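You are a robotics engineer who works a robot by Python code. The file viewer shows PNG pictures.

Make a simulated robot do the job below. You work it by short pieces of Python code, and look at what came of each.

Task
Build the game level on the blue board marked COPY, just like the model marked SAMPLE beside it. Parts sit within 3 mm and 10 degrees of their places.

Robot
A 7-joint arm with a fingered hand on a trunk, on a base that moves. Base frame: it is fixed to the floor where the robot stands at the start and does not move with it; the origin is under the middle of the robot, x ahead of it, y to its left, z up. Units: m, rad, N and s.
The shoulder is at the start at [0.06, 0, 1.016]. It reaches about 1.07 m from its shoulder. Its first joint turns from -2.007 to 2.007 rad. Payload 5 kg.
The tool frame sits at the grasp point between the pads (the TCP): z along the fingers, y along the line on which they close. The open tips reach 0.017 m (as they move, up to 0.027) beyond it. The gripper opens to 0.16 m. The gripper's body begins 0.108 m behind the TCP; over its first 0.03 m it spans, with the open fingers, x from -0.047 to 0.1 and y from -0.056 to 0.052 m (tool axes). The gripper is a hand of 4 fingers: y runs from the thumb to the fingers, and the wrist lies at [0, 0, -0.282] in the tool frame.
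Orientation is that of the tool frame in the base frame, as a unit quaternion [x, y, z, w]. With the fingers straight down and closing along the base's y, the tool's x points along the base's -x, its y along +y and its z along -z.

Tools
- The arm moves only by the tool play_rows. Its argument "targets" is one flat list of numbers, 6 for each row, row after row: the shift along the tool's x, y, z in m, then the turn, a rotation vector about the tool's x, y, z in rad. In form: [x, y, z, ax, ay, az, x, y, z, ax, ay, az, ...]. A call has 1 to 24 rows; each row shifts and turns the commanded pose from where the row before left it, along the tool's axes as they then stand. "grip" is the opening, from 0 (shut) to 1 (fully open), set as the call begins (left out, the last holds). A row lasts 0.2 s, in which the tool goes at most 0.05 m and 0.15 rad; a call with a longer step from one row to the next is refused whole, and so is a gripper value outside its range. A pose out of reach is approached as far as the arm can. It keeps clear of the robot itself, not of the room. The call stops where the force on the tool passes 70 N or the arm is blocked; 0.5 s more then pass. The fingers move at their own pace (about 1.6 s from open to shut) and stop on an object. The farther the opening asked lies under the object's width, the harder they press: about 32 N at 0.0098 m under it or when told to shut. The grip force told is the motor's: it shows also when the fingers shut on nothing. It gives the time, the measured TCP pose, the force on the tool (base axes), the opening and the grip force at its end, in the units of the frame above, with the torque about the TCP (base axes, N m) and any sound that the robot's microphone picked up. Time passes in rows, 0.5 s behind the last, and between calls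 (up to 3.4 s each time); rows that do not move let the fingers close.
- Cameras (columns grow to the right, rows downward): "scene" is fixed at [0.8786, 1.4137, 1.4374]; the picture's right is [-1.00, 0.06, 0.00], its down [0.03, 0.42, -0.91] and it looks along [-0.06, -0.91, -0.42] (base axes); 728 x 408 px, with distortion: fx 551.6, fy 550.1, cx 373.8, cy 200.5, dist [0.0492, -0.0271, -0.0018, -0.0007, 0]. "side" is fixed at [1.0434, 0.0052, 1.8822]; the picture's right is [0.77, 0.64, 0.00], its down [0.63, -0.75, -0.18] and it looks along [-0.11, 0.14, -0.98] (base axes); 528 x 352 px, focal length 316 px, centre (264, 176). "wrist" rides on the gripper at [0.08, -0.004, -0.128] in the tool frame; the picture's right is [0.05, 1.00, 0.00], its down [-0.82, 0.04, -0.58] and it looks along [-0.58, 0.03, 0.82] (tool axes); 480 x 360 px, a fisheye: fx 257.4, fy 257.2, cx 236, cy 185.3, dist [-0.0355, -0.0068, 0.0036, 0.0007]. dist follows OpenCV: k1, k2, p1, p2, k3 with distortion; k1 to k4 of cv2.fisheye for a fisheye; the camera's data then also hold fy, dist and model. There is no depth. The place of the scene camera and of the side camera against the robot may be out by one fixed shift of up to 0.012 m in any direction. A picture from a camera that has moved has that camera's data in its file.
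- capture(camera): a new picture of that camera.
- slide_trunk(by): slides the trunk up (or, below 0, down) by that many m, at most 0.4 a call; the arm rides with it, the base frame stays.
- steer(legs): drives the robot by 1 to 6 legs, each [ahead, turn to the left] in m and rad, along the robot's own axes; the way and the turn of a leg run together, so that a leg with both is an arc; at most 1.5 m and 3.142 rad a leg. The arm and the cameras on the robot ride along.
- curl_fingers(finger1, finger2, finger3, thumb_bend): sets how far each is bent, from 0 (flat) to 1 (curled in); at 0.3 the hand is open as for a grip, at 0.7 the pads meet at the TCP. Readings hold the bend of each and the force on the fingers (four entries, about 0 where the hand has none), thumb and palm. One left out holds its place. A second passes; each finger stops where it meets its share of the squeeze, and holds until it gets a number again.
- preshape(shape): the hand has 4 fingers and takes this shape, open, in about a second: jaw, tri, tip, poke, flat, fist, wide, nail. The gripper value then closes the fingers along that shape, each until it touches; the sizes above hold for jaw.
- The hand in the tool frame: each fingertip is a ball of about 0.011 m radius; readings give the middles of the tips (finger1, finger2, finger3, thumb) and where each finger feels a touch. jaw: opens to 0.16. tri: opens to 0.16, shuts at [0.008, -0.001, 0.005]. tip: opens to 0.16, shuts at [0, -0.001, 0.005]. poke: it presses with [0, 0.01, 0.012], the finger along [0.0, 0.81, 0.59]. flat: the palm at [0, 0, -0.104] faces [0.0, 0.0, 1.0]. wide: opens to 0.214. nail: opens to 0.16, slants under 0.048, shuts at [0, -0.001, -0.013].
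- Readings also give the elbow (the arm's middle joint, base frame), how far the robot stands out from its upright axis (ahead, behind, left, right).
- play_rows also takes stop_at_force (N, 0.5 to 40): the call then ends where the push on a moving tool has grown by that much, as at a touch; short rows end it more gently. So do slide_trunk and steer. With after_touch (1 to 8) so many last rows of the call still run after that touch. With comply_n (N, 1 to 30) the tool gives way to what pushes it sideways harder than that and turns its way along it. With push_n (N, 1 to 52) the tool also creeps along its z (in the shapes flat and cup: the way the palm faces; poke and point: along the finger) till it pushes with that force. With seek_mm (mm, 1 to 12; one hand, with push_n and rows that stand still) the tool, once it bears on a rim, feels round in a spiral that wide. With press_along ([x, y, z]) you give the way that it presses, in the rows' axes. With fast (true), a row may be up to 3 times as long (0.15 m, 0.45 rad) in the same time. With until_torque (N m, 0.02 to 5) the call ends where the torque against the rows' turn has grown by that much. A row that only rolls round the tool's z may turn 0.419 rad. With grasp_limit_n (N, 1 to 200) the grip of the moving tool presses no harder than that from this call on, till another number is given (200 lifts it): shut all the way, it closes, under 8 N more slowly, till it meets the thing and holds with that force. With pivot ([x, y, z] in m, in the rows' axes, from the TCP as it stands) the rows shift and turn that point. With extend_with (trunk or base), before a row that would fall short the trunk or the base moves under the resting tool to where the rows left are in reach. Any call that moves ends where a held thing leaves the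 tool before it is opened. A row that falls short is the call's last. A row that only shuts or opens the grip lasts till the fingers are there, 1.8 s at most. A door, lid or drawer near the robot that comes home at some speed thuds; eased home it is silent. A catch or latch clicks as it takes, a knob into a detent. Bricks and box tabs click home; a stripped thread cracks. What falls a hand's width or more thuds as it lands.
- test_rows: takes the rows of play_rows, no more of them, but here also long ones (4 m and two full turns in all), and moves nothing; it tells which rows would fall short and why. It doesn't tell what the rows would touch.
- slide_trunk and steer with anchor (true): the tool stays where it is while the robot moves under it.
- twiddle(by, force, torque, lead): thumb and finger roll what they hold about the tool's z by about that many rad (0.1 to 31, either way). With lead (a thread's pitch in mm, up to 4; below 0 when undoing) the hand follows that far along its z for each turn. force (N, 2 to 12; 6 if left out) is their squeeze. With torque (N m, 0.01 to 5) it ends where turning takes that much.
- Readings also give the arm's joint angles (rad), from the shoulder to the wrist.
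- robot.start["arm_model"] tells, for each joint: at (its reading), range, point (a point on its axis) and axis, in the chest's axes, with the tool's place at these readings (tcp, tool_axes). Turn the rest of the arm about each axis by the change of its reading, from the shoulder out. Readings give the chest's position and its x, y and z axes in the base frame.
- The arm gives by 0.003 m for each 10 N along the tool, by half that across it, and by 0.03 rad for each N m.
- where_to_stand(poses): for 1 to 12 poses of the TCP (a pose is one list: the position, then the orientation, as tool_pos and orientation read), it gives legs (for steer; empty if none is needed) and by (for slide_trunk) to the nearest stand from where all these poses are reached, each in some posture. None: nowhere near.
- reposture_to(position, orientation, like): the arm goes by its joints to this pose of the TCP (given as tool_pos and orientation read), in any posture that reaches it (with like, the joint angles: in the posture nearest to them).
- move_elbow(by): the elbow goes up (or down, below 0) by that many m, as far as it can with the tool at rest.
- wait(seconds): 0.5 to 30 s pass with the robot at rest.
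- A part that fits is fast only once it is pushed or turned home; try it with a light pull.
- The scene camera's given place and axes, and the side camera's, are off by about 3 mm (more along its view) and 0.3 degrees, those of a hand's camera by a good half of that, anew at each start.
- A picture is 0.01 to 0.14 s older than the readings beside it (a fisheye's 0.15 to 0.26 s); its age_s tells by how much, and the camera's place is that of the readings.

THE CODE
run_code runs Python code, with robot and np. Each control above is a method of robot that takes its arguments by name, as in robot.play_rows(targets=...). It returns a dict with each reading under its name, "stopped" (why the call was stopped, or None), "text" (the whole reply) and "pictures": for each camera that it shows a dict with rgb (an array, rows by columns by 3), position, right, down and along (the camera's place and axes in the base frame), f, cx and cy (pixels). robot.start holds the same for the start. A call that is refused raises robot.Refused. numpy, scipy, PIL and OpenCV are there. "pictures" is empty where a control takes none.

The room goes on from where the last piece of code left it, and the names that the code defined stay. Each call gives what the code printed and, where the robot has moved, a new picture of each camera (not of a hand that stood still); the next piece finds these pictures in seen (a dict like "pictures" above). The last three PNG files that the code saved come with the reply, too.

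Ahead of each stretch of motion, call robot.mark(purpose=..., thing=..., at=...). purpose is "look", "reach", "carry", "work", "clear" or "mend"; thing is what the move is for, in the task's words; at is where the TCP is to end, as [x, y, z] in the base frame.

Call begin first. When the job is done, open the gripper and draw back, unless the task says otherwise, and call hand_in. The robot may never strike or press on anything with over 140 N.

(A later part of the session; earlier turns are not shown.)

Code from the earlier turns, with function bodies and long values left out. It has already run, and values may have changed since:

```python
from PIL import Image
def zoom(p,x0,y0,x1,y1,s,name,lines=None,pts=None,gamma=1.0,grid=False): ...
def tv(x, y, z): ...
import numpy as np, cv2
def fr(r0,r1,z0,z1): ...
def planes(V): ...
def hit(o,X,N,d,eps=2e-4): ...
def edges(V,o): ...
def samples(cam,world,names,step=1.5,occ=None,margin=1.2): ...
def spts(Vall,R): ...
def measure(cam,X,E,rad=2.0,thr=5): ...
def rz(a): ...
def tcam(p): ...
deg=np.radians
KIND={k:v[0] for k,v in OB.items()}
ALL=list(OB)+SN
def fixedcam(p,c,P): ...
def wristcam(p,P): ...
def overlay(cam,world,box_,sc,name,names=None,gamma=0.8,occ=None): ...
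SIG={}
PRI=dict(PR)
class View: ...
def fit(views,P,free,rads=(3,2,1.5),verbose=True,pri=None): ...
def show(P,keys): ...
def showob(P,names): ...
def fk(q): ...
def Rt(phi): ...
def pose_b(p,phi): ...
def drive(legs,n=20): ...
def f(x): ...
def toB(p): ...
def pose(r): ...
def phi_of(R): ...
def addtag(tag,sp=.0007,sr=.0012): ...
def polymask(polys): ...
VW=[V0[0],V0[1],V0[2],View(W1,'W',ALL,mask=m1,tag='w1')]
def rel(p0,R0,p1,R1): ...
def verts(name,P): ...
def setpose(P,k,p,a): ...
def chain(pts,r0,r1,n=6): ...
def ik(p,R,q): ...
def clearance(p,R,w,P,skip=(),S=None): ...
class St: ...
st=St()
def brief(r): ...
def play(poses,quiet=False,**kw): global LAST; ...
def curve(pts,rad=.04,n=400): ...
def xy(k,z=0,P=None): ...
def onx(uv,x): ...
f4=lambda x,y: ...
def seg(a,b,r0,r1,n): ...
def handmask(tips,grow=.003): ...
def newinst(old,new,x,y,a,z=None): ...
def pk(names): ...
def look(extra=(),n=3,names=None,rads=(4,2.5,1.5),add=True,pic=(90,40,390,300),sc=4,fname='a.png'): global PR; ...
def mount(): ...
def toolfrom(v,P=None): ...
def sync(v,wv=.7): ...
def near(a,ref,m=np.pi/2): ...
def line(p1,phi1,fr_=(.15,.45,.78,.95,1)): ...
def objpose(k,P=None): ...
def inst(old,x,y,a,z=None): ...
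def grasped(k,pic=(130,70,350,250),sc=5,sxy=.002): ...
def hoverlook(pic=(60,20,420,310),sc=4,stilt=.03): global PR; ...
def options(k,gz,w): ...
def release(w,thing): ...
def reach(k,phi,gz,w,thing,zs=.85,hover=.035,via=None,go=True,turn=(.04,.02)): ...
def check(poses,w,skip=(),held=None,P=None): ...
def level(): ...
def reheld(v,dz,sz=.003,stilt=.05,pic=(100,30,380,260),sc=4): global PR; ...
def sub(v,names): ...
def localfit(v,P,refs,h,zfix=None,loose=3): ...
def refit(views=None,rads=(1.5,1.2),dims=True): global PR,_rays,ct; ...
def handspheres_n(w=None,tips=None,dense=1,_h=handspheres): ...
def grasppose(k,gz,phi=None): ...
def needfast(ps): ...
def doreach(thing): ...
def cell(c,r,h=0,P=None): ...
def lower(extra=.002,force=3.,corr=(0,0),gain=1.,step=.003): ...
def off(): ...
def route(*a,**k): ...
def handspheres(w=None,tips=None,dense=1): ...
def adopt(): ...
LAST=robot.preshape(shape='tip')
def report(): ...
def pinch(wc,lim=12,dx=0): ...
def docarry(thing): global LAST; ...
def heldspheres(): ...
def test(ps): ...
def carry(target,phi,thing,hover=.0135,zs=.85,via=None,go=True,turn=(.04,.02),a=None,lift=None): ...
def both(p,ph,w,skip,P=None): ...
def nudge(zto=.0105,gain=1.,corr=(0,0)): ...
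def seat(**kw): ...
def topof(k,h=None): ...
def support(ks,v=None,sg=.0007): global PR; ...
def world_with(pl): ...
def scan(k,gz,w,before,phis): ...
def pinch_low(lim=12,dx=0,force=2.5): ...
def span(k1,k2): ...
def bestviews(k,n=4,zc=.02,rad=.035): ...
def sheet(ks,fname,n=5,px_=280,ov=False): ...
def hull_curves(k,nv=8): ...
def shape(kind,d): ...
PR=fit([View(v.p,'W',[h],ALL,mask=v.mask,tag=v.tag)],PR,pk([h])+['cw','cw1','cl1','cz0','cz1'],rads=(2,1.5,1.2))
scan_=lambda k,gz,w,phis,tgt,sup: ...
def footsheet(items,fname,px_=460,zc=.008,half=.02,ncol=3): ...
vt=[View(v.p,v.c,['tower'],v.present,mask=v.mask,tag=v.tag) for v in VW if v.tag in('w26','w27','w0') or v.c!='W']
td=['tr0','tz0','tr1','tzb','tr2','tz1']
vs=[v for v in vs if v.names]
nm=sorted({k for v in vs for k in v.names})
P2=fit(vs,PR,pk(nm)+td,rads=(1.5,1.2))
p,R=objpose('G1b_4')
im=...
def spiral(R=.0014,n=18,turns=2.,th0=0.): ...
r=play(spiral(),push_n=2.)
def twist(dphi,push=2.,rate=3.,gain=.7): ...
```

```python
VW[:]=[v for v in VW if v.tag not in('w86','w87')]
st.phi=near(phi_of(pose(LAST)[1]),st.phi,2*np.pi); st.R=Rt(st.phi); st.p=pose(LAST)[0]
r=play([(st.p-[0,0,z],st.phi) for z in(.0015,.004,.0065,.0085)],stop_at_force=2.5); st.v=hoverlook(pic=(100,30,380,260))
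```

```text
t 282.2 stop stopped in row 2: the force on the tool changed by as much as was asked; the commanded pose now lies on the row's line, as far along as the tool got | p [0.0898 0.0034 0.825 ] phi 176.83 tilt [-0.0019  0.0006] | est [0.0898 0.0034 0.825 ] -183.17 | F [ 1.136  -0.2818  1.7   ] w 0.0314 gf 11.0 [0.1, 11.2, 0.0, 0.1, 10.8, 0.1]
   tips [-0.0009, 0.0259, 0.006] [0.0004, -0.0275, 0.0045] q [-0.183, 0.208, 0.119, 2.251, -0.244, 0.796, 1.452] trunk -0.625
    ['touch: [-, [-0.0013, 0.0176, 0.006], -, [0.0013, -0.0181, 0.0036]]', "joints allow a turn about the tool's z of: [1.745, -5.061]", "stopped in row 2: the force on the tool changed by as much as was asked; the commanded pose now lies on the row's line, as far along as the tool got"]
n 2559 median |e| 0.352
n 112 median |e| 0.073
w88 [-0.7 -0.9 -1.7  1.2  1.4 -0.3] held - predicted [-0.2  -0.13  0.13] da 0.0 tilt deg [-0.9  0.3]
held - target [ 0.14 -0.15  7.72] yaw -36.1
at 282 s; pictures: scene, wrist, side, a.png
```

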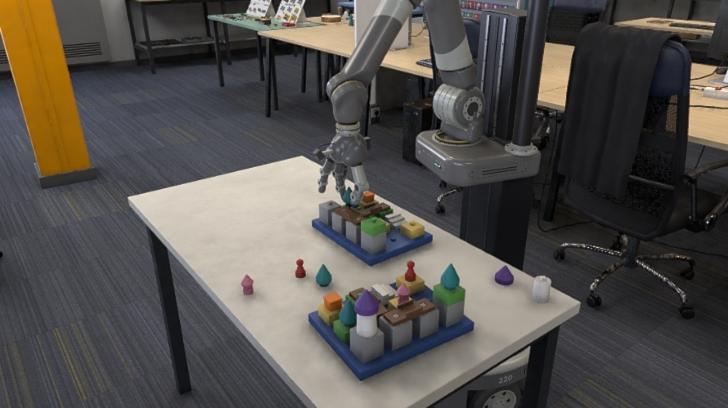

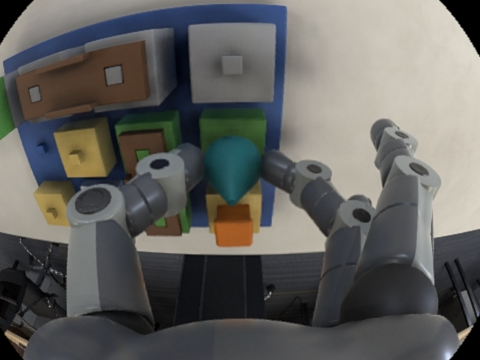

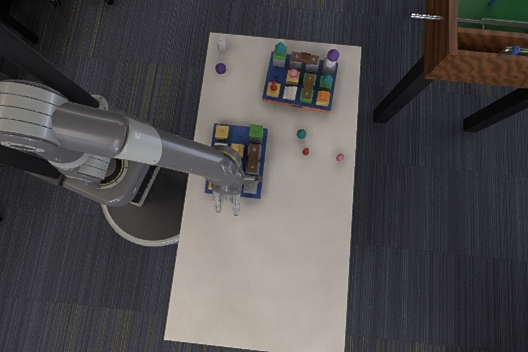

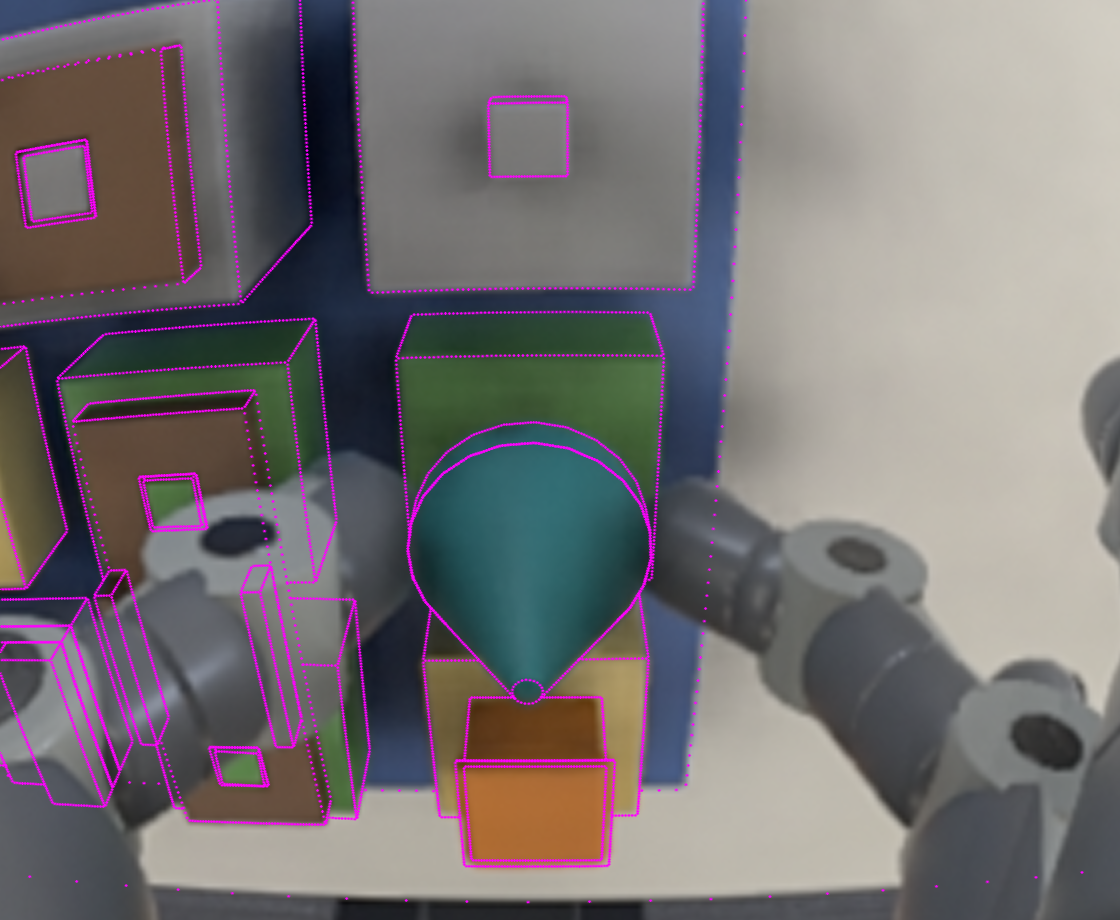

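```python
def twist(dphi,push=2.2,rate=3.,gain=.7):
    p,R=objpose(st.held); d=np.r_[(st.target[0]-p)[:2]*gain,0]; n=int(np.ceil(abs(dphi)/rate)); e=Rt(st.phi)@st.int; e[2]=0
    ps=[(st.p+d+e-rz(deg(dphi)*i/n)@e,st.phi+deg(dphi)*i/n) for i in range(1,n+1)]; ps+=[ps[-1]]*3
    z0=pose(LAST)[0][2]; r=play(ps,push_n=push,quiet=True); pm,Rm=pose(r)
    print('t',r['t'],'phi %.1f'%np.degrees(st.phi),'sank %.1f mm'%((z0-pm[2])*1000),'F',r['contact_force'],r['wrist_torque'],r['stopped'])
    st.v=hoverlook(pic=(100,30,380,260)); return off()[2]
for i in range(2):
    if twist(-18)<.0068 or np.abs(off()[:2]).max()>.0015: break
```

```text
t 284.1 phi -200.7 sank 1.0 mm F [-0.1, -0.6, 2.1] [-0.01, -0.01, -0.01] None
n 2453 median |e| 0.377
n 130 median |e| 0.179
w89 [ 0.   0.4 -1.   2.1  0.  -0.3] held - predicted [-0.29 -0.1   0.7 ] da 0.0 tilt deg [-1.3  0.8]
held - target [-0.17 -0.18  7.29] yaw -53.6
t 286.1 phi -219.1 sank 3.2 mm F [0.2, -2.2, 1.7] [0.01, 0.02, 0.04] None
n 2088 median |e| 0.381
n 124 median |e| 0.236
w90 [-0.7 -0.4  0.4 -1.1 -1.3  0.4] held - predicted [-0.14  0.29  0.71] da 0.0 tilt deg [-0.7  0.7]
held - target [-0.05  0.1   5.2 ] yaw -71.7
at 286 s; pictures: scene, wrist, side, a.png
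```

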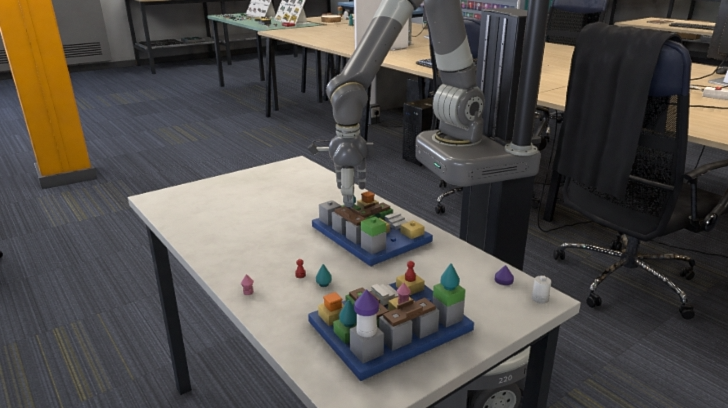

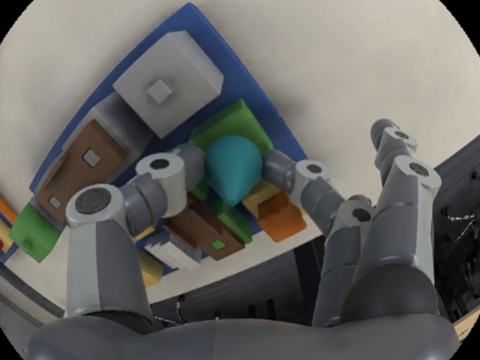

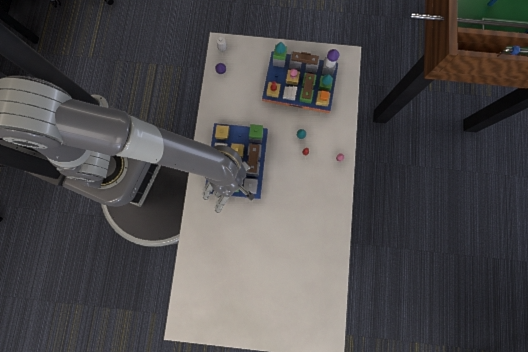

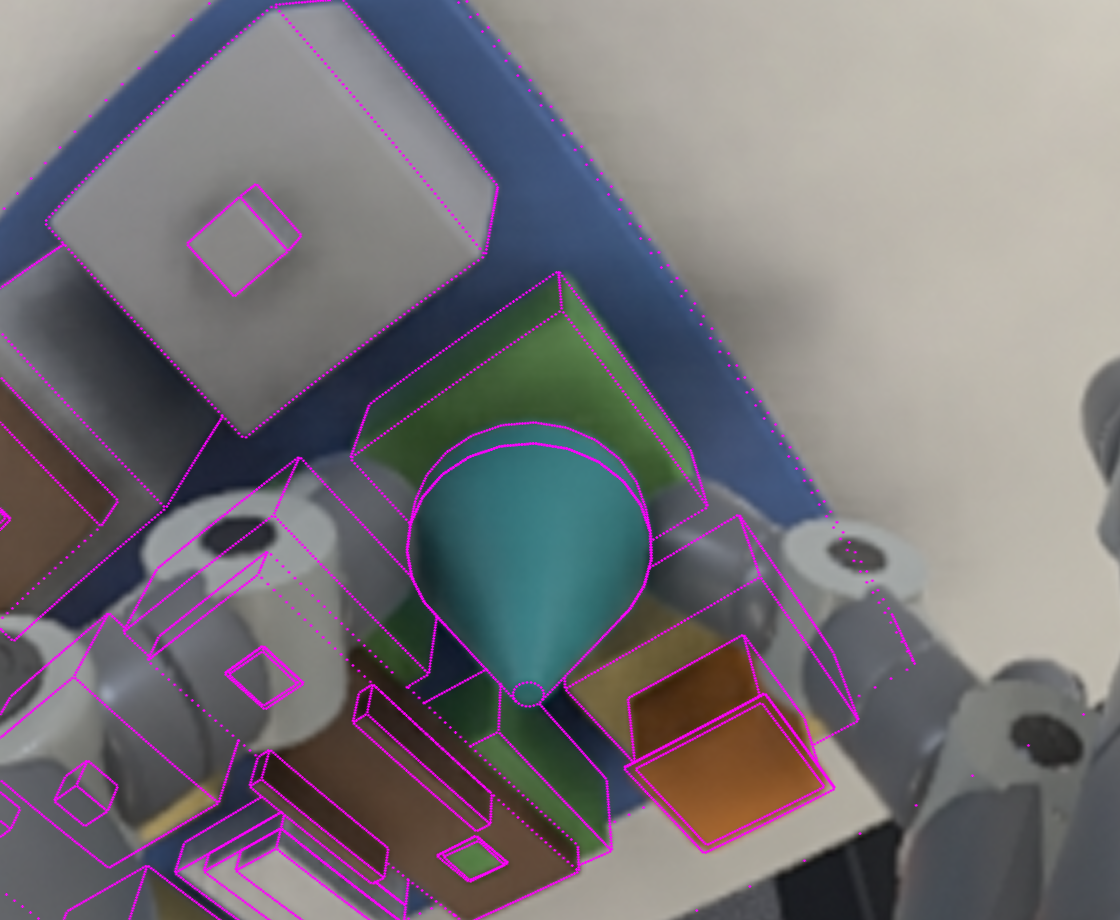

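```python
SIG['G1b_4.a']=.08; a0=PR['G1b_4.a']
P2=fit([View(st.v.p,'W',['G1b_4'],ALL,mask=st.v.mask,tag=st.v.tag)],PR,pk(['G1b_4']),rads=(4,2.5,1.5)); print('block yaw',np.degrees(near(P2['G1b_4.a'],0)),'before',np.degrees(near(a0,0)),(xy('G1b_4',0,P2)-xy('G1b_4'))*1000)
overlay(st.v.cam(P2),{k:verts(k,P2) for k in ALL},(170,80,300,215),8,'a.png')
print(LAST['text'])
g=st.p-[0,0,.005]
for ph in(-219,-214,-209,-204): print(both(g,deg(ph),.046,(st.held,'G1b_4')),both(g,deg(ph),.049,(st.held,'G1b_4')))
```

```text
n 149 median |e| 0.238
block yaw -1.5836598553032697 before -0.05195434880466502 [0.2384 0.1772 0.    ]
t: 286.1
tool_pos: [0.8565, 0.0576, 0.8208]
orientation: [0.999, -0.045, -0.002, 0.001]
contact_force: [0.2, -2.2, 1.7]
mean force: [0.15, -0.41, 1.57]
wrist_torque: [0.01, 0.02, 0.04]
grip_width: 0.0314
gripper_force: 11.1
shape: tip
bend: [0.26, 0.63, 0.27, 0.62]
finger forces: [0.0, 11.2, 0.0, 0.1, 10.6, 0.0]
fingertips: [[0.0293, 0.0963, 0.0042], [-0.0009, 0.0259, 0.006], [-0.0301, 0.0955, 0.0047], [0.0004, -0.0275, 0.0045]]
touch: [-, [-0.0011, 0.0179, 0.0061], -, [0.001, -0.0176, 0.0037]]
joint angles: [-0.276, 0.215, 0.021, 2.253, -0.213, 0.789, 2.051]
elbow: [0.6279, -0.0967, 1.3828]
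joints allow a turn about the tool's z of: [1.047, -5.76]
trunk travel left (down, up): [-0.625, 0.365]
robot x, y, heading: [0.4737, -0.1786, 0.296]
stands out: [0.544, 0.302, 0.345, 0.345]
chest position: [0.47, -0.1814, 1.0153]
chest axes: [[0.9567, 0.291, 0.0], [-0.291, 0.9567, -0.0001], [0.0, 0.0, 1.0]]
 -219: 2 S2_48 / 5 S2_48  -219: 2 S2_48 / 4 S2_48
 -214: 3 G2_33 / 6 S2_48  -214: 2 G2_33 / 5 S2_48
 -209: 2 G2_33 / 8 S2_48  -209: 1 G2_33 / 7 S2_48
 -204: 2 G2_33 / 9 G2_33  -204: 1 G2_33 / 7 G2_33
at 286 s; pictures: a.png
```

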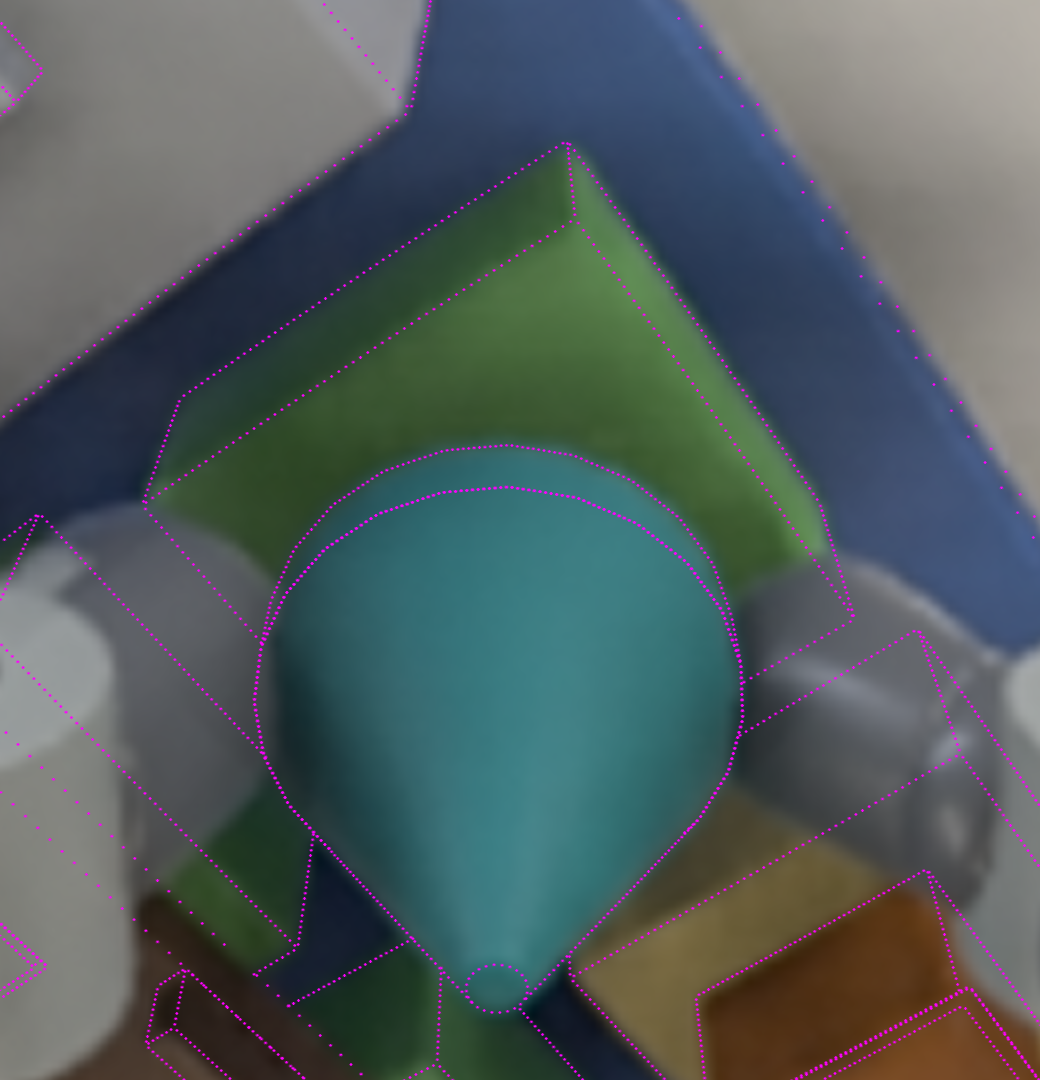

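```python
PR['G1b_4.a']=PRI['G1b_4.a']=P2['G1b_4.a']
ph0=st.phi; e=Rt(st.phi)@st.int; e[2]=0
ps=[(st.p+e-rz(deg(da))@e-[0,0,z],ph0+deg(da)) for da,z in((3,0),(6,.0005),(7,.002),(7,.004),(7,.0065))]
r=play(ps,stop_at_force=3.); st.v=hoverlook(pic=(100,30,380,260))
```

```text
t 287.9 stop stopped in row 5: the force on the tool changed by as much as was asked; the commanded pose now lies on the row's line, as far along as the tool got | p [0.0895 0.0044 0.8167] phi 147.57 tilt [-0.005  -0.0039] | est [0.0895 0.0044 0.8167] -212.43 | F [0.1674 0.249  1.1   ] w 0.0314 gf 11.8 [0.0, 10.9, 0.0, 0.1, 10.6, 0.0]
   tips [-0.0009, 0.0259, 0.006] [0.0004, -0.0275, 0.0045] q [-0.264, 0.223, 0.037, 2.253, -0.218, 0.777, 1.95] trunk -0.625
    ['touch: [-, [-0.0003, 0.018, 0.0065], -, [0.0005, -0.0182, 0.0042]]', "joints allow a turn about the tool's z of: [1.222, -5.585]", "stopped in row 5: the force on the tool changed by as much as was asked; the commanded pose now lies on the row's line, as far along as the tool got"]
n 2230 median |e| 0.389
n 124 median |e| 0.23
w91 [-0.1  0.5 -1.3 -0.2 -0.9  1.2] held - predicted [-0.21  0.12  0.78] da 0.0 tilt deg [-0.5  0.4]
held - target [-0.41  0.06  0.48] yaw -65.1
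at 288 s; pictures: scene, wrist, side, a.png
```

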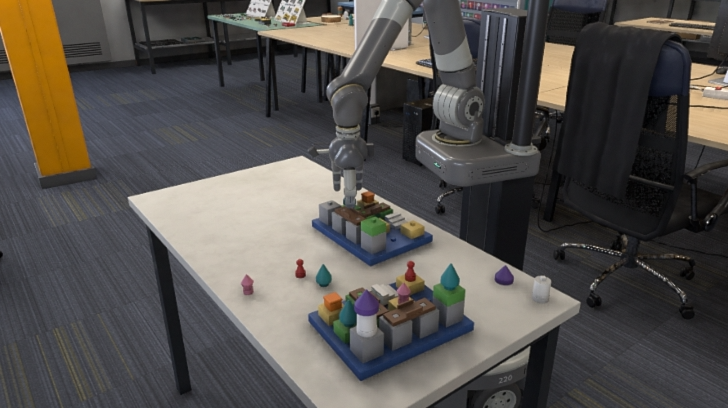

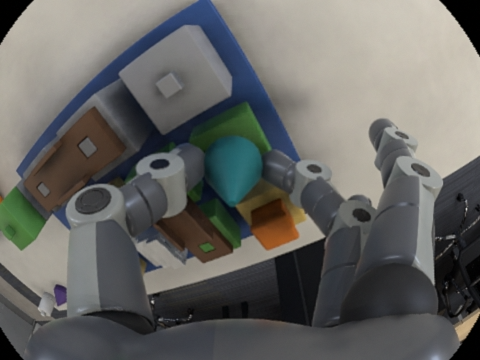

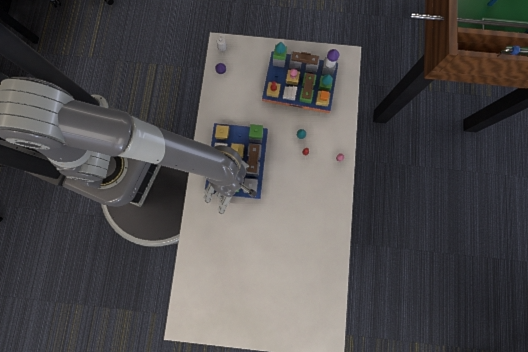

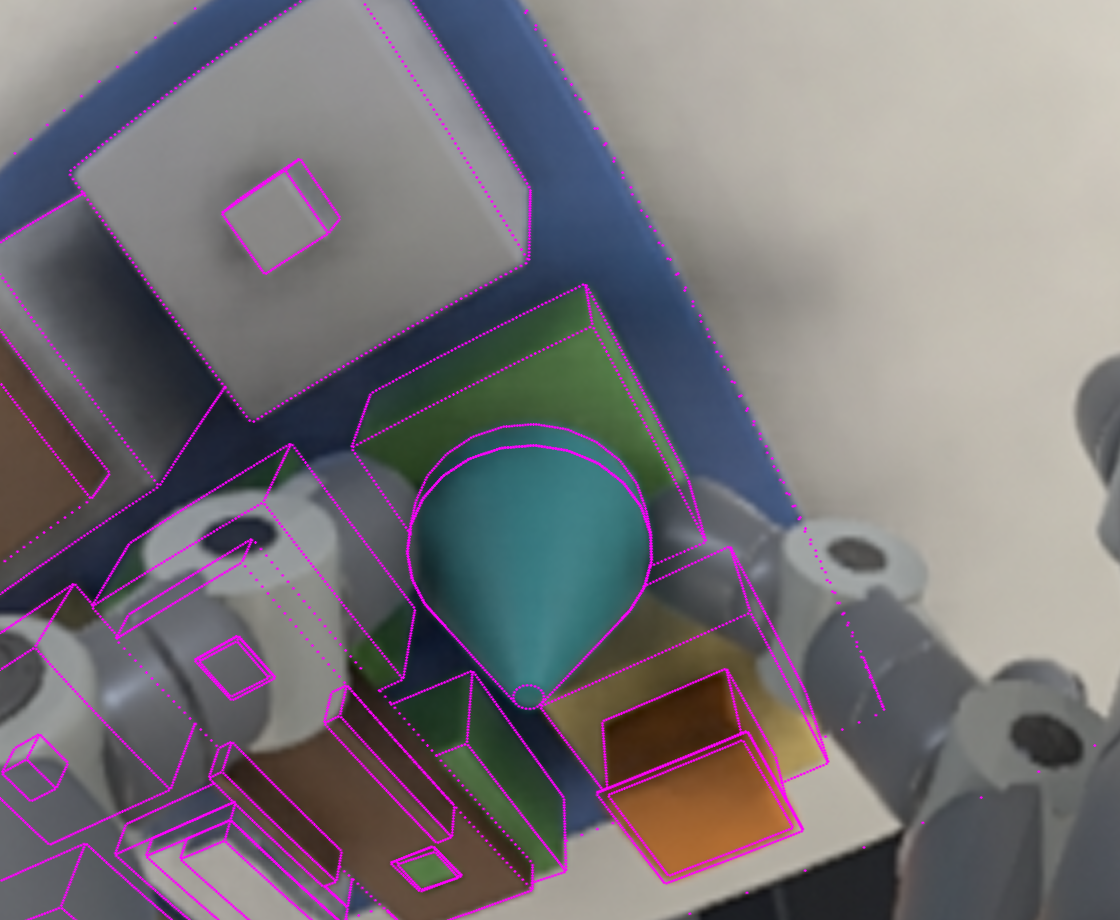

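```python
PR['tower.a']=PRI['tower.a']=deg(52.7); SIG['tower.a']=.1
PR=fit(vt,PR,pk(['tower']),rads=(2,1.5)); print(np.degrees(PR['tower.a']),xy('tower'))
print('pick tower'); [print('  ',both(xy('tower',PR['zt']+.035),deg(ph),.052,('tower',))) for ph in range(-225,31,15)]
print('place tower'); scan_('tower',.030,.05,range(-240,31,15),cell(3,2,.048),['S1_44'])
print('pick roof'); [print('  ',both(xy('roof',PR['zt']+.0205),deg(ph),.056,('roof','tower'))) for ph in range(-225,31,15)];
```

```text
n 594 median |e| 0.477
52.750833636440994 [-0.4508 -0.1098  0.    ]
pick tower
    -225: 45 roof / 27 roof
    -210: 32 roof / 7 roof
    -195: 20 roof / -10 roof
    -180: 25 roof / 3 roof
    -165: 21 roof / -6 roof
    -150: 24 roof / -4 roof
    -135: 40 roof / 16 roof
    -120: 50 roof / 36 roof
    -105: 59 roof / 58 roof
     -90: 64 sample / 65 roof
     -75: 64 sample / 63 roof
     -60: 55 roof / 55 roof
     -45: 44 roof / 48 roof
     -30: 36 roof / 41 roof
     -15: 30 roof / 35 roof
       0: 28 roof / 32 roof
      15: 28 roof / 33 roof
      30: 32 roof / 38 roof
place tower
    -240: 18 tree2_87 / 22 tree2_87
    -225: 16 br1_67 / 19 br1_67
    -210: 10 br1_67 / 15 br1_67
    -195: 9 br1_67 / 14 br1_67
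    -180: 9 br1_67 / 14 br1_67
    -165: 9 br1_67 / 14 br1_67
    -150: 10 br1_67 / 15 br1_67
    -135: 16 br1_67 / 19 br1_67
    -120: 16 tree2_87 / 21 tree2_87
    -105: 10 tree2_87 / 16 tree2_87
     -90: 10 tree2_87 / 13 tree2_87
     -75: 11 tree2_87 / 16 tree2_87
     -60: 17 tree2_87 / 21 tree2_87
     -45: 16 br1_67 / 20 br1_67
     -30: 11 br1_67 / 4 br1_67
     -15: 10 br1_67 / 5 br1_67
       0: 10 br1_67 / 9 br1_67
      15: 10 br1_67 / 5 br1_67
      30: 11 br1_67 / 4 br1_67
pick roof
    -225: 129 copy / 132 sample
    -210: 103 copy / 122 copy
    -195: 90 copy / 117 copy
    -180: 93 copy / 121 copy
    -165: 90 copy / 110 sample
    -150: 76 sample / 91 sample
    -135: 58 sample / 78 sample
    -120: 47 sample / 72 sample
    -105: 45 sample / 72 sample
     -90: 46 sample / 73 sample
     -75: 45 sample / 71 sample
     -60: 53 sample / 75 sample
     -45: 69 sample / 86 sample
     -30: 92 sample / 103 sample
     -15: 121 sample / 123 sample
       0: 150 sample / 145 sample
      15: 148 sample / 150 sample
      30: 134 sample / 137 sample
at 288 s; pictures: none, as the robot has not moved
```

```python
release(.047,'tree'); st.off=np.zeros(2)
def reach(k,phi,gz,w,thing,zs=.85,hover=.035,via=None,go=True,turn=(.04,.02),lift=None):
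    a=PR[k+'.a']; ph=deg(phi) if KIND[k] in('tree','pink','red','roof','tower') else near(a,deg(phi))
    g,ph=grasppose(k,gz,ph); st.k,st.gz,st.w,st.gphi=k,gz,w,ph
    pts=[np.r_[st.p[:2],lift or max(zs,st.p[2]+.03)]]+(via or [])+[np.r_[g[:2],max(zs,g[2]+hover+.02)],g+[0,0,hover]]
    st.ps=route(pts,ph,turn=turn,v0=.006,v1=.006); check(st.ps,w); st.g=g; print('phi',np.degrees(ph))
    if go: doreach(thing)
def pinch_low(lim=12,dx=0,force=2.5,dy=0):
    g,ph=grasppose(st.k,st.gz,st.gphi if KIND[st.k] in('tree','pink','red','roof','tower') else near(PR[st.k+'.a'],st.phi))
    cy=(LAST['fingertips'][1][1]+LAST['fingertips'][3][1])/2; g=g+Rt(ph)@[dx,dy-(cy+.001)/2,0]
    ps=line(g,ph); check(ps,st.w,skip=(st.k,)); r=play(ps,**({'stop_at_force':force} if force else {}))
    r=play([(st.p,st.phi)],w=0,grasp_limit_n=lim); print('idle',r['fingertips'][0])
def showps(): print(np.array([np.r_[q[0],np.degrees(q[1])] for q in st.ps]).round(3))
reach('tower',-100,.030,.049,'tower',zs=.86,lift=.905,via=[np.array([-.1,-.035,.89])],hover=.035,go=False,turn=(.07,.04)); test(st.ps); showps()
```

```text
t 289.4 stop None | p [0.0894 0.0044 0.8164] phi 147.57 tilt [-0.0039 -0.0023] | est [0.0899 0.0039 0.8164] -212.31 | F [-0.6109 -0.1917  0.    ] w 0.0458 gf 0.1 [0.0, 0.0, 0.0, 0.1, 0.0, 0.1]
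   tips [-0.0006, 0.0343, 0.006] [0.0004, -0.0365, 0.0035] q [-0.264, 0.225, 0.037, 2.255, -0.218, 0.777, 1.95] trunk -0.625
    ['mean force: [-0.05, -0.06, 0.38]', "joints allow a turn about the tool's z of: [1.222, -5.585]"]
idle [0.0299, 0.1238, -0.0147]
24 rows; clear mm: 4:tree2_88 9:tree2_88 18 28 37 49 54 52 62 63 50 43 43 60 73 63 62 57 45 34 21 14 14 14
phi -100.0
every row is in reach
fingertips at the last pose, as now bent (base frame): [[0.56, 0.519, 0.833], [0.49, 0.455, 0.813], [0.585, 0.464, 0.834], [0.427, 0.426, 0.815]]
[[   0.09     0.004    0.827 -212.306]
 [   0.09     0.004    0.846 -212.306]
 [   0.09     0.004    0.872 -212.306]
 [   0.073    0.       0.899 -211.707]
 [   0.034   -0.008    0.901 -206.84 ]
 [  -0.001   -0.015    0.898 -198.738]
 [  -0.034   -0.021    0.895 -190.588]
 [  -0.067   -0.028    0.893 -182.439]
 [  -0.099   -0.035    0.89  -174.289]
 [  -0.132   -0.042    0.887 -166.14 ]
 [  -0.164   -0.049    0.884 -157.99 ]
 [  -0.197   -0.056    0.882 -149.84 ]
 [  -0.23    -0.062    0.879 -141.691]
 [  -0.262   -0.069    0.876 -133.541]
 [  -0.295   -0.076    0.873 -125.391]
 [  -0.327   -0.083    0.871 -117.242]
 [  -0.36    -0.09     0.868 -109.092]
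 [  -0.397   -0.098    0.865 -102.378]
 [  -0.428   -0.104    0.86  -100.099]
 [  -0.445   -0.108    0.844 -100.   ]
 [  -0.45    -0.109    0.829 -100.   ]
 [  -0.45    -0.109    0.82  -100.   ]
 [  -0.45    -0.109    0.82  -100.   ]
 [  -0.45    -0.109    0.82  -100.   ]]
at 289 s; pictures: scene, wrist, side
```

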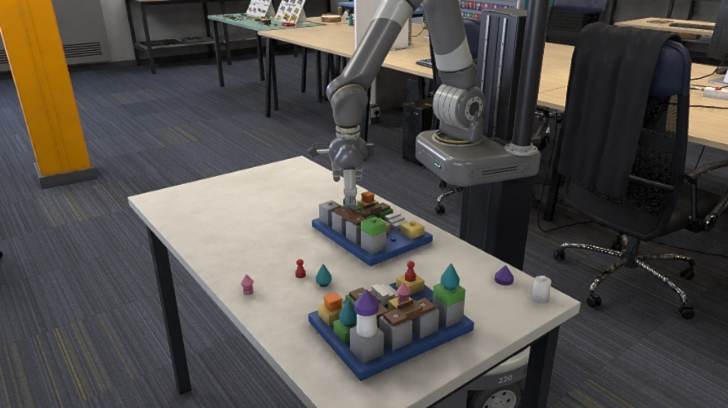

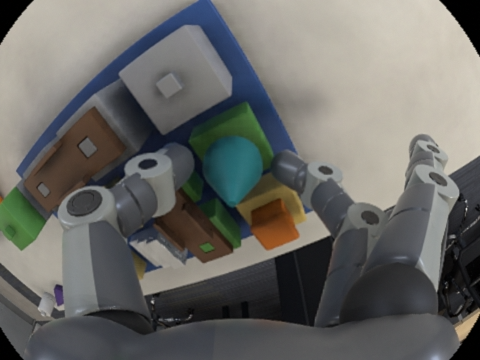

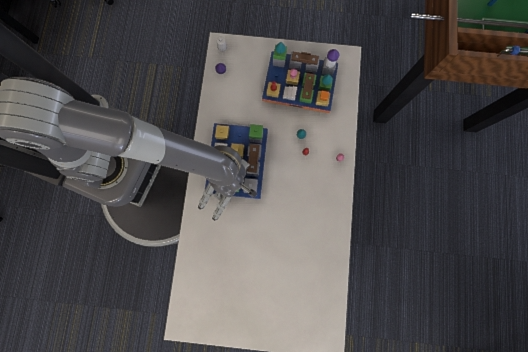

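```python
doreach('tower'); print(np.degrees(PR['tower.a']))
zoom(st.v.p,190,100,280,200,11,'b.png',gamma=2.0)
```

```text
t 294.3 stop None | p [-0.4489 -0.112   0.8192] phi -99.83 tilt [0.0018 0.0008] | est [-0.4498 -0.11    0.8198] -100.00 | F [ 0.9429 -0.0314  0.1   ] w 0.0459 gf 0.1 [0.1, 0.0, 0.1, 0.0, 0.0, 0.0]
   tips [-0.0006, 0.0343, 0.006] [0.0004, -0.0365, 0.0035] q [-1.031, 0.71, 0.511, 1.545, -0.71, 1.161, 1.216] trunk -0.625
    ['mean force: [0.24, 0.18, -0.38]', "joints allow a turn about the tool's z of: [2.443, -4.363]"]
n 760 median |e| 0.296
w92 [ 1.9 -0.  -2.2 -2.5 -1.6  2. ]
shift [-1.2978  0.02  ] -0.4
52.34609918543814
at 294 s; pictures: scene, wrist, side, a.png, b.png
```

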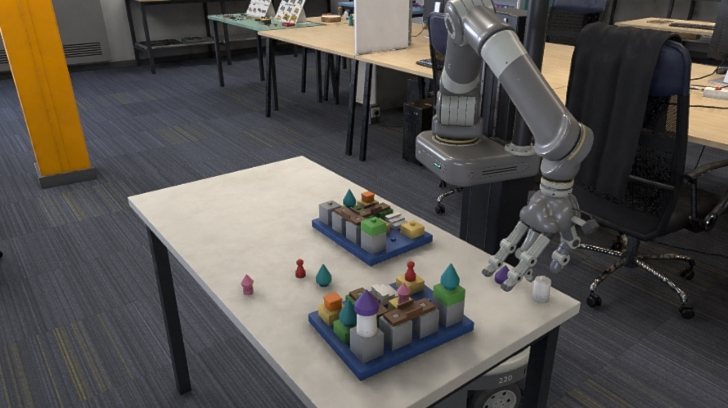

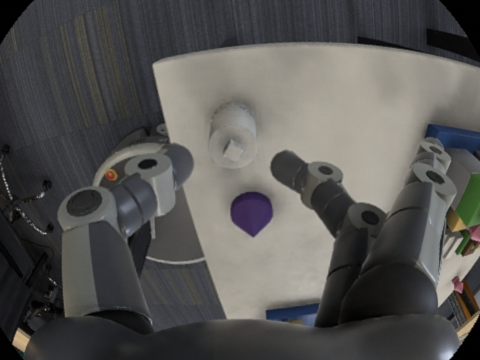

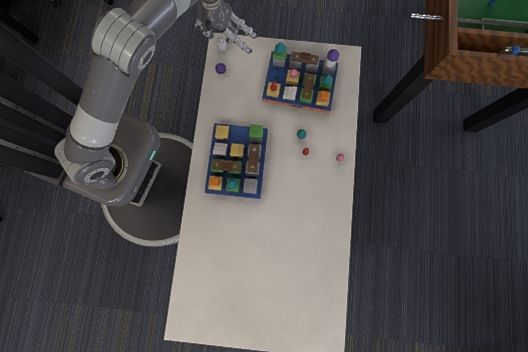

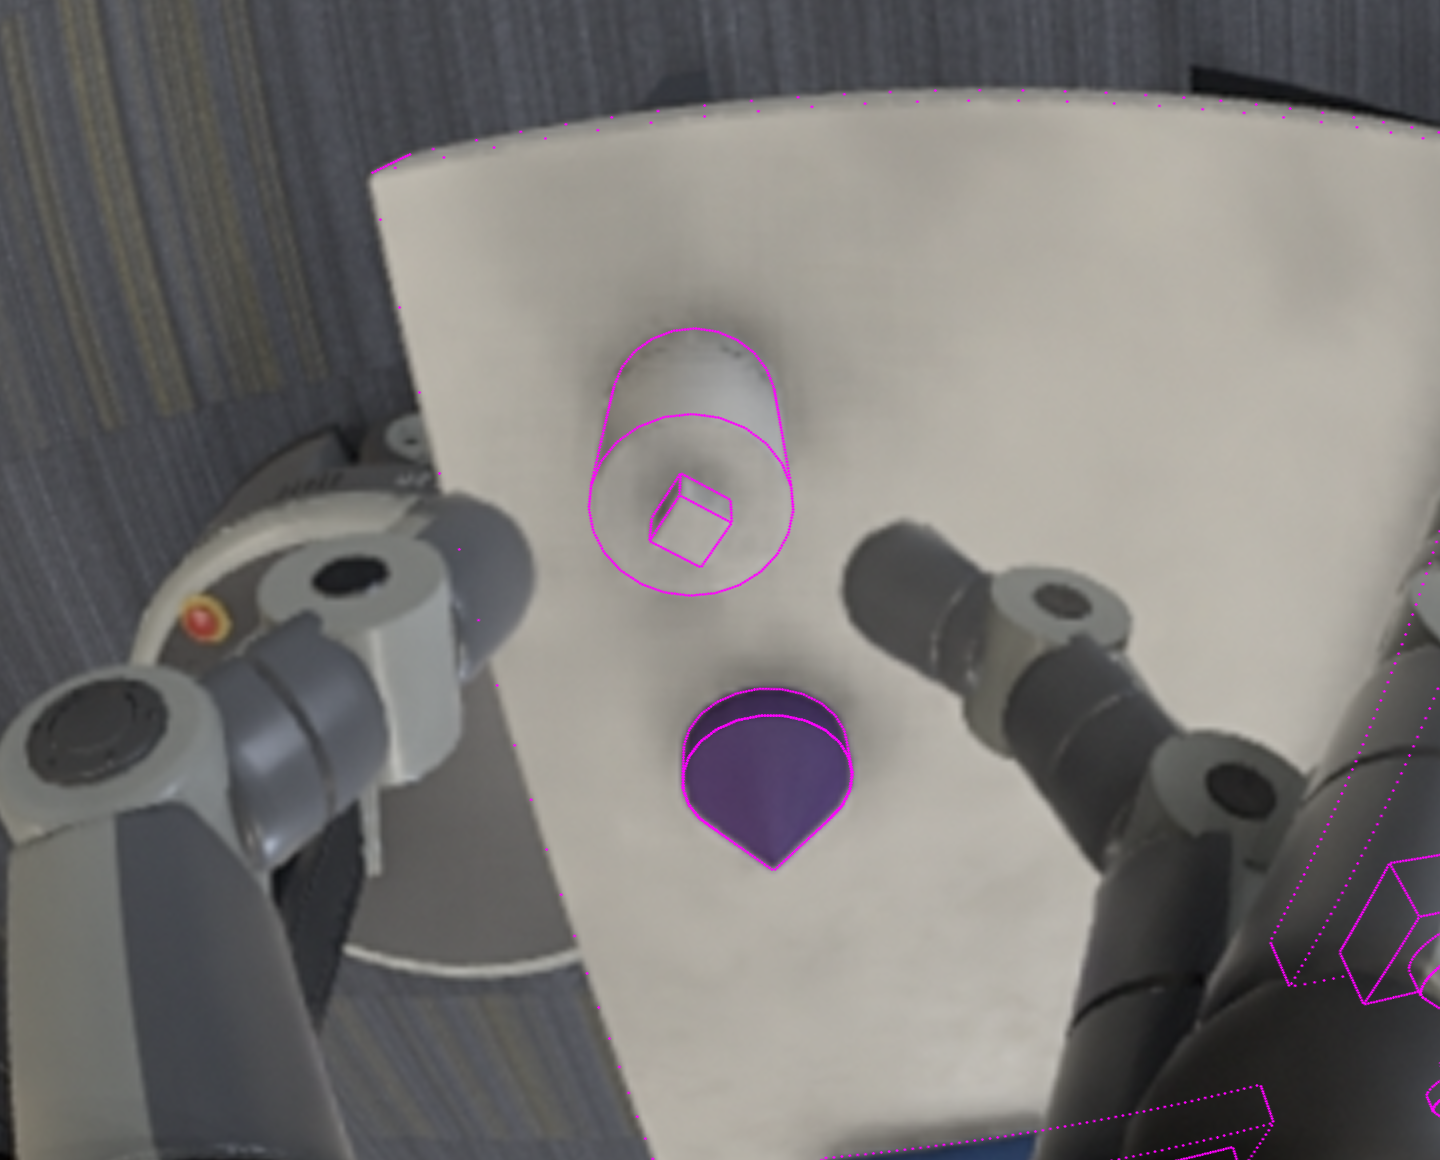

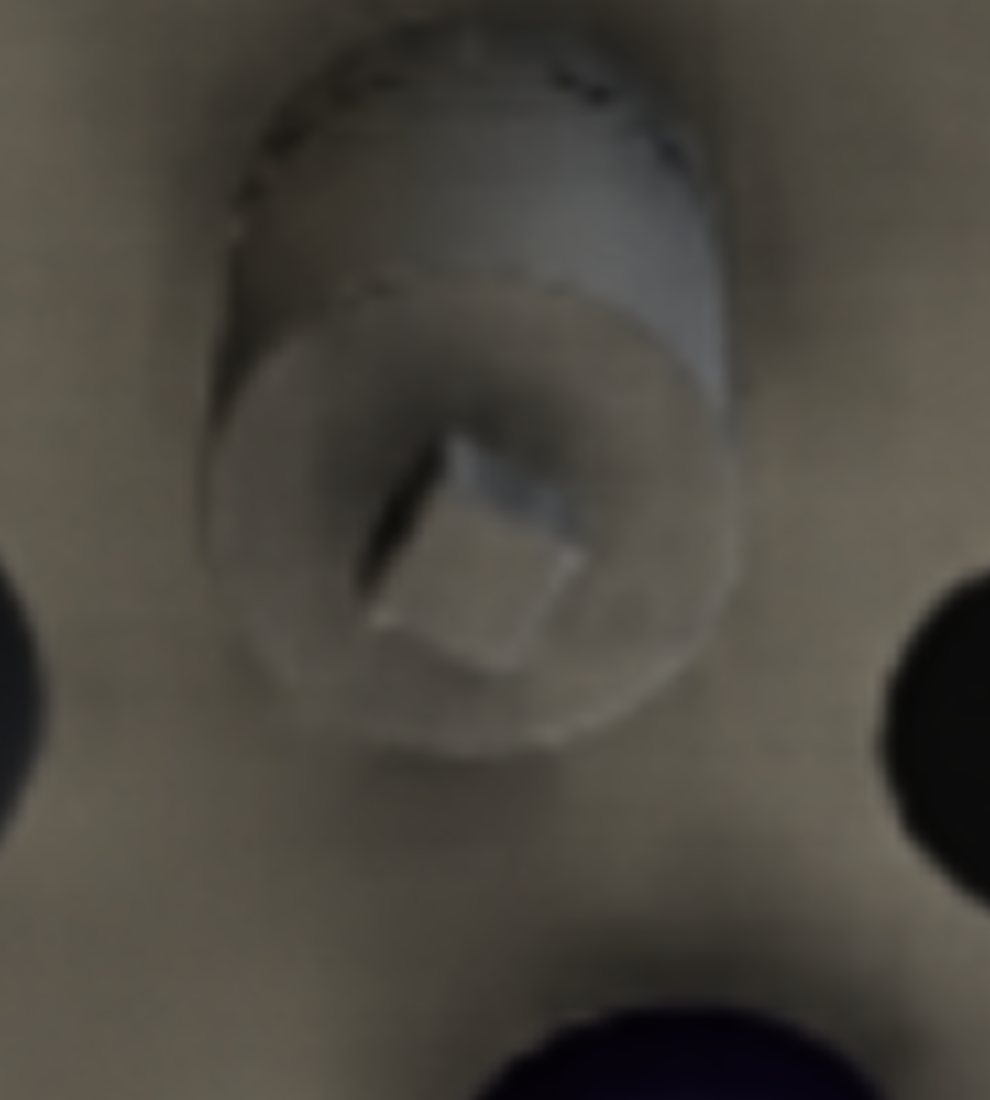

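```python
st.w=.046; pinch_low(13,force=None); grasped('tower',pic=(180,110,290,230),sc=9)
t=topof('S1_44'); print(t,cell(3,2,.048))
carry(t,-150,'tower',zs=.905,go=False,via=[np.array([-.1,-.02,.905])],lift=.87); test(st.ps); showps()
```

```text
5 rows; clear mm: 70 67 64 62 62
t 295.8 stop None | p [-0.4535 -0.1111  0.7863] phi -99.99 tilt [0.0018 0.0008] | est [-0.4514 -0.1091  0.785 ] -100.00 | F [-0.2504 -0.1932  0.6   ] w 0.0459 gf 0.1 [0.1, 0.0, 0.1, 0.1, 0.0, 0.0]
   tips [-0.0006, 0.0343, 0.006] [0.0004, -0.0365, 0.0035] q [-1.035, 0.766, 0.511, 1.548, -0.735, 1.103, 1.265] trunk -0.625
    ["joints allow a turn about the tool's z of: [2.443, -4.363]"]
t 297.3 stop None | p [-0.4536 -0.111   0.7862] phi -99.99 tilt [0.0018 0.0008] | est [-0.4514 -0.1091  0.785 ] -100.00 | F [-0.1102  0.1946  0.3   ] w 0.0288 gf 12.7 [0.0, 12.7, 0.0, 0.0, 12.8, 0.0]
   tips [-0.0003, 0.0245, 0.0062] [-0.0007, -0.0276, 0.004] q [-1.035, 0.766, 0.511, 1.548, -0.735, 1.103, 1.265] trunk -0.625
    ['mean force: [-0.11, 0.25, 0.06]', 'touch: [-, [0.0, 0.0169, 0.0056], -, [-0.0005, -0.0175, 0.0043]]', "joints allow a turn about the tool's z of: [2.443, -4.363]"]
idle [0.0298, 0.107, -0.001]
n 745 median |e| 0.322
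w93 [-0.2 -0.8 -2.  -1.3 -1.  -0.2]
moved by pinch [-0.5902 -1.6408] 1.4 deg in tool [ 0.7846 -0.3694 34.889 ] da 153.6
[0.0912 0.0648 0.8195] [0.0911 0.0645 0.8192]
22 rows; clear mm: 57 58 64 73 55 53 58 71 55 44 35 35 43 41 35 35 39 28 13 6:S1_44 6:S1_44 6:S1_44
phi -153.61382488254202 a -0.03832990165623238
at the seat:  -154: 11 br1_67 / 16 S1_44
every row is in reach
fingertips at the last pose, as now bent (base frame): [[1.014, 0.063, 0.871], [0.927, 0.078, 0.864], [0.988, 0.009, 0.873], [0.883, 0.103, 0.866]]
[[  -0.452   -0.11     0.796  -99.842]
 [  -0.452   -0.11     0.815  -99.842]
 [  -0.451   -0.11     0.842 -100.02 ]
 [  -0.432   -0.105    0.869 -101.412]
 [  -0.393   -0.095    0.876 -104.846]
 [  -0.352   -0.085    0.88  -109.199]
 [  -0.312   -0.074    0.884 -113.551]
 [  -0.272   -0.064    0.888 -117.904]
 [  -0.231   -0.054    0.892 -122.256]
 [  -0.191   -0.043    0.896 -126.608]
 [  -0.15    -0.033    0.9   -130.961]
 [  -0.11    -0.022    0.903 -135.313]
 [  -0.071   -0.007    0.905 -139.666]
 [  -0.033    0.01     0.905 -144.018]
 [   0.006    0.026    0.905 -148.37 ]
 [   0.041    0.042    0.905 -151.769]
 [   0.07     0.055    0.903 -153.241]
 [   0.087    0.062    0.89  -153.611]
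 [   0.091    0.064    0.875 -153.614]
 [   0.092    0.064    0.868 -153.614]
 [   0.092    0.064    0.868 -153.614]
 [   0.092    0.064    0.868 -153.614]]
at 297 s; pictures: scene, wrist, side, a.png
```

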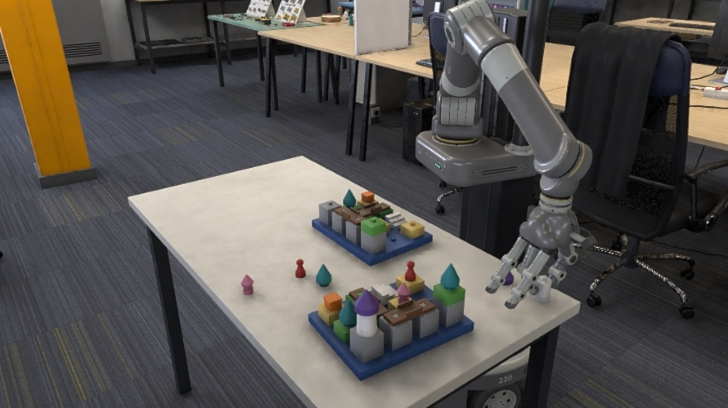

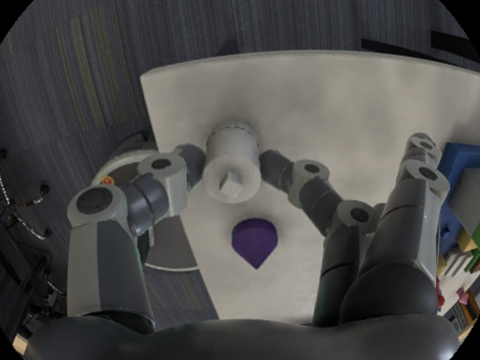

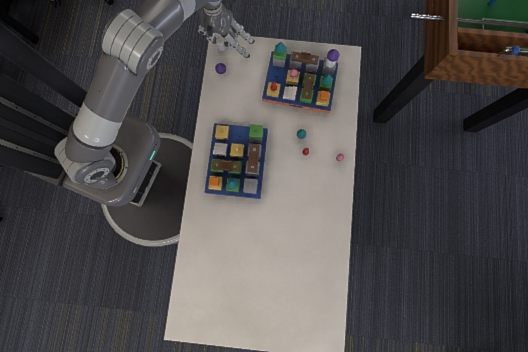

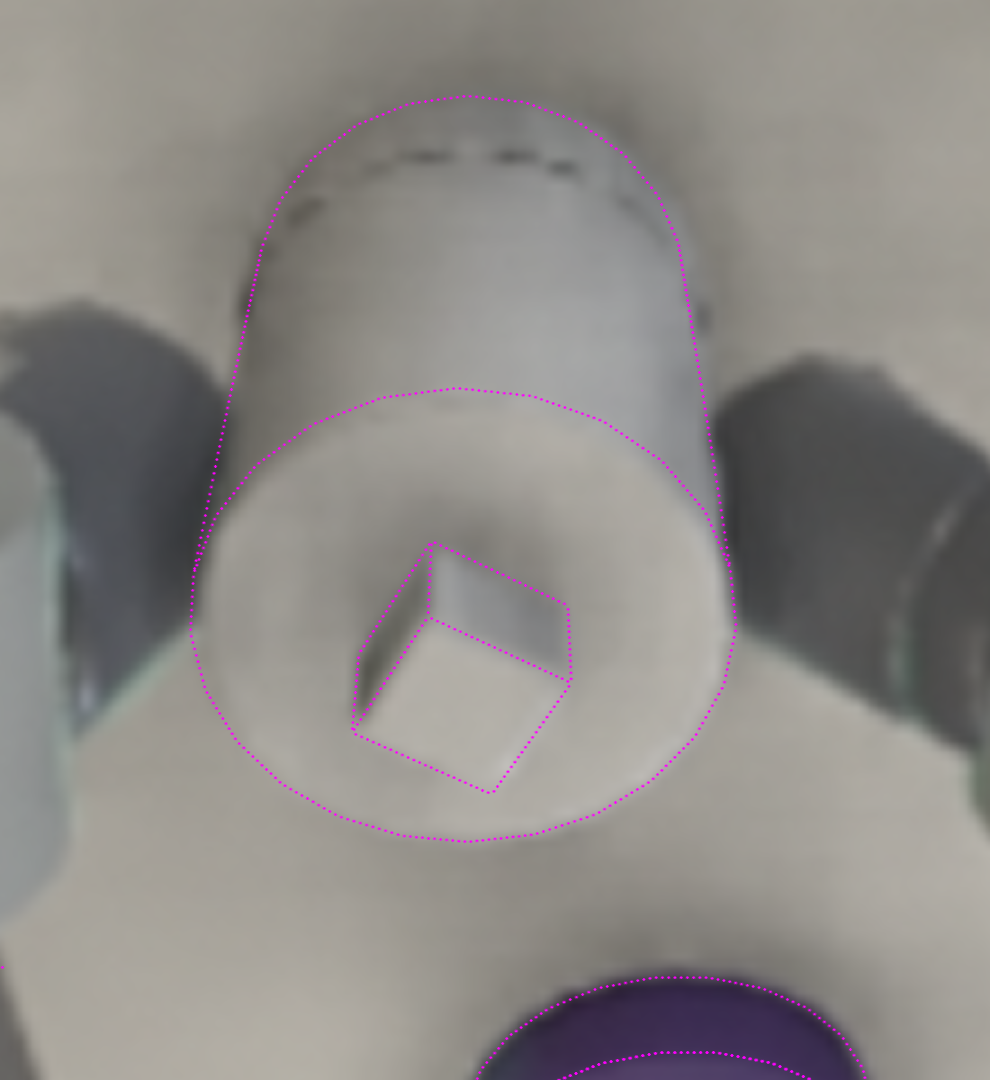

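```python
docarry('tower'); support(['S1_44'],sg=.0004); t=topof('S1_44'); st.target=(t,st.target[1]); print(off()*1000)
overlay(st.v.cam(PR),{k:verts(k,PR) for k in ALL},(175,85,295,215),8,'b.png')
```

```text
t 301.8 stop None | p [0.0929 0.0615 0.8684] phi -153.66 tilt [0.0041 0.0017] | est [0.0922 0.0635 0.8681] -153.61 | F [ 0.6968  0.857  -0.3   ] w 0.0289 gf 13.7 [0.0, 12.1, 0.0, 0.1, 12.1, 0.0]
   tips [-0.0003, 0.0245, 0.0062] [-0.0007, -0.0276, 0.004] q [-0.175, 0.25, 0.129, 2.047, -0.304, 0.984, 0.88] trunk -0.625
    ['mean force: [0.26, 0.3, -0.9]', 'touch: [-, [0.0002, 0.0172, 0.0063], -, [-0.0001, -0.0176, 0.0039]]', "joints allow a turn about the tool's z of: [2.269, -4.363]"]
idle [0.0298, 0.1036, 0.0015]
n 2493 median |e| 0.332
n 197 median |e| 0.365
w94 [-1.5  0.8 -0.2  0.8 -0.6 -2.3] held - predicted [-0.04  0.6  -0.81] da 1.8 tilt deg [1.4 1.3]
held - target [ 0.56 -1.57 13.47] yaw 1.6
n 191 median |e| 0.175
S1_44 moved [-0.03 -0.13  0.  ] yaw 0.1 sd [np.float64(0.06), np.float64(0.08)]
[ 0.5944 -1.4453 13.474 ]
at 302 s; pictures: scene, wrist, side, a.png, b.png
```

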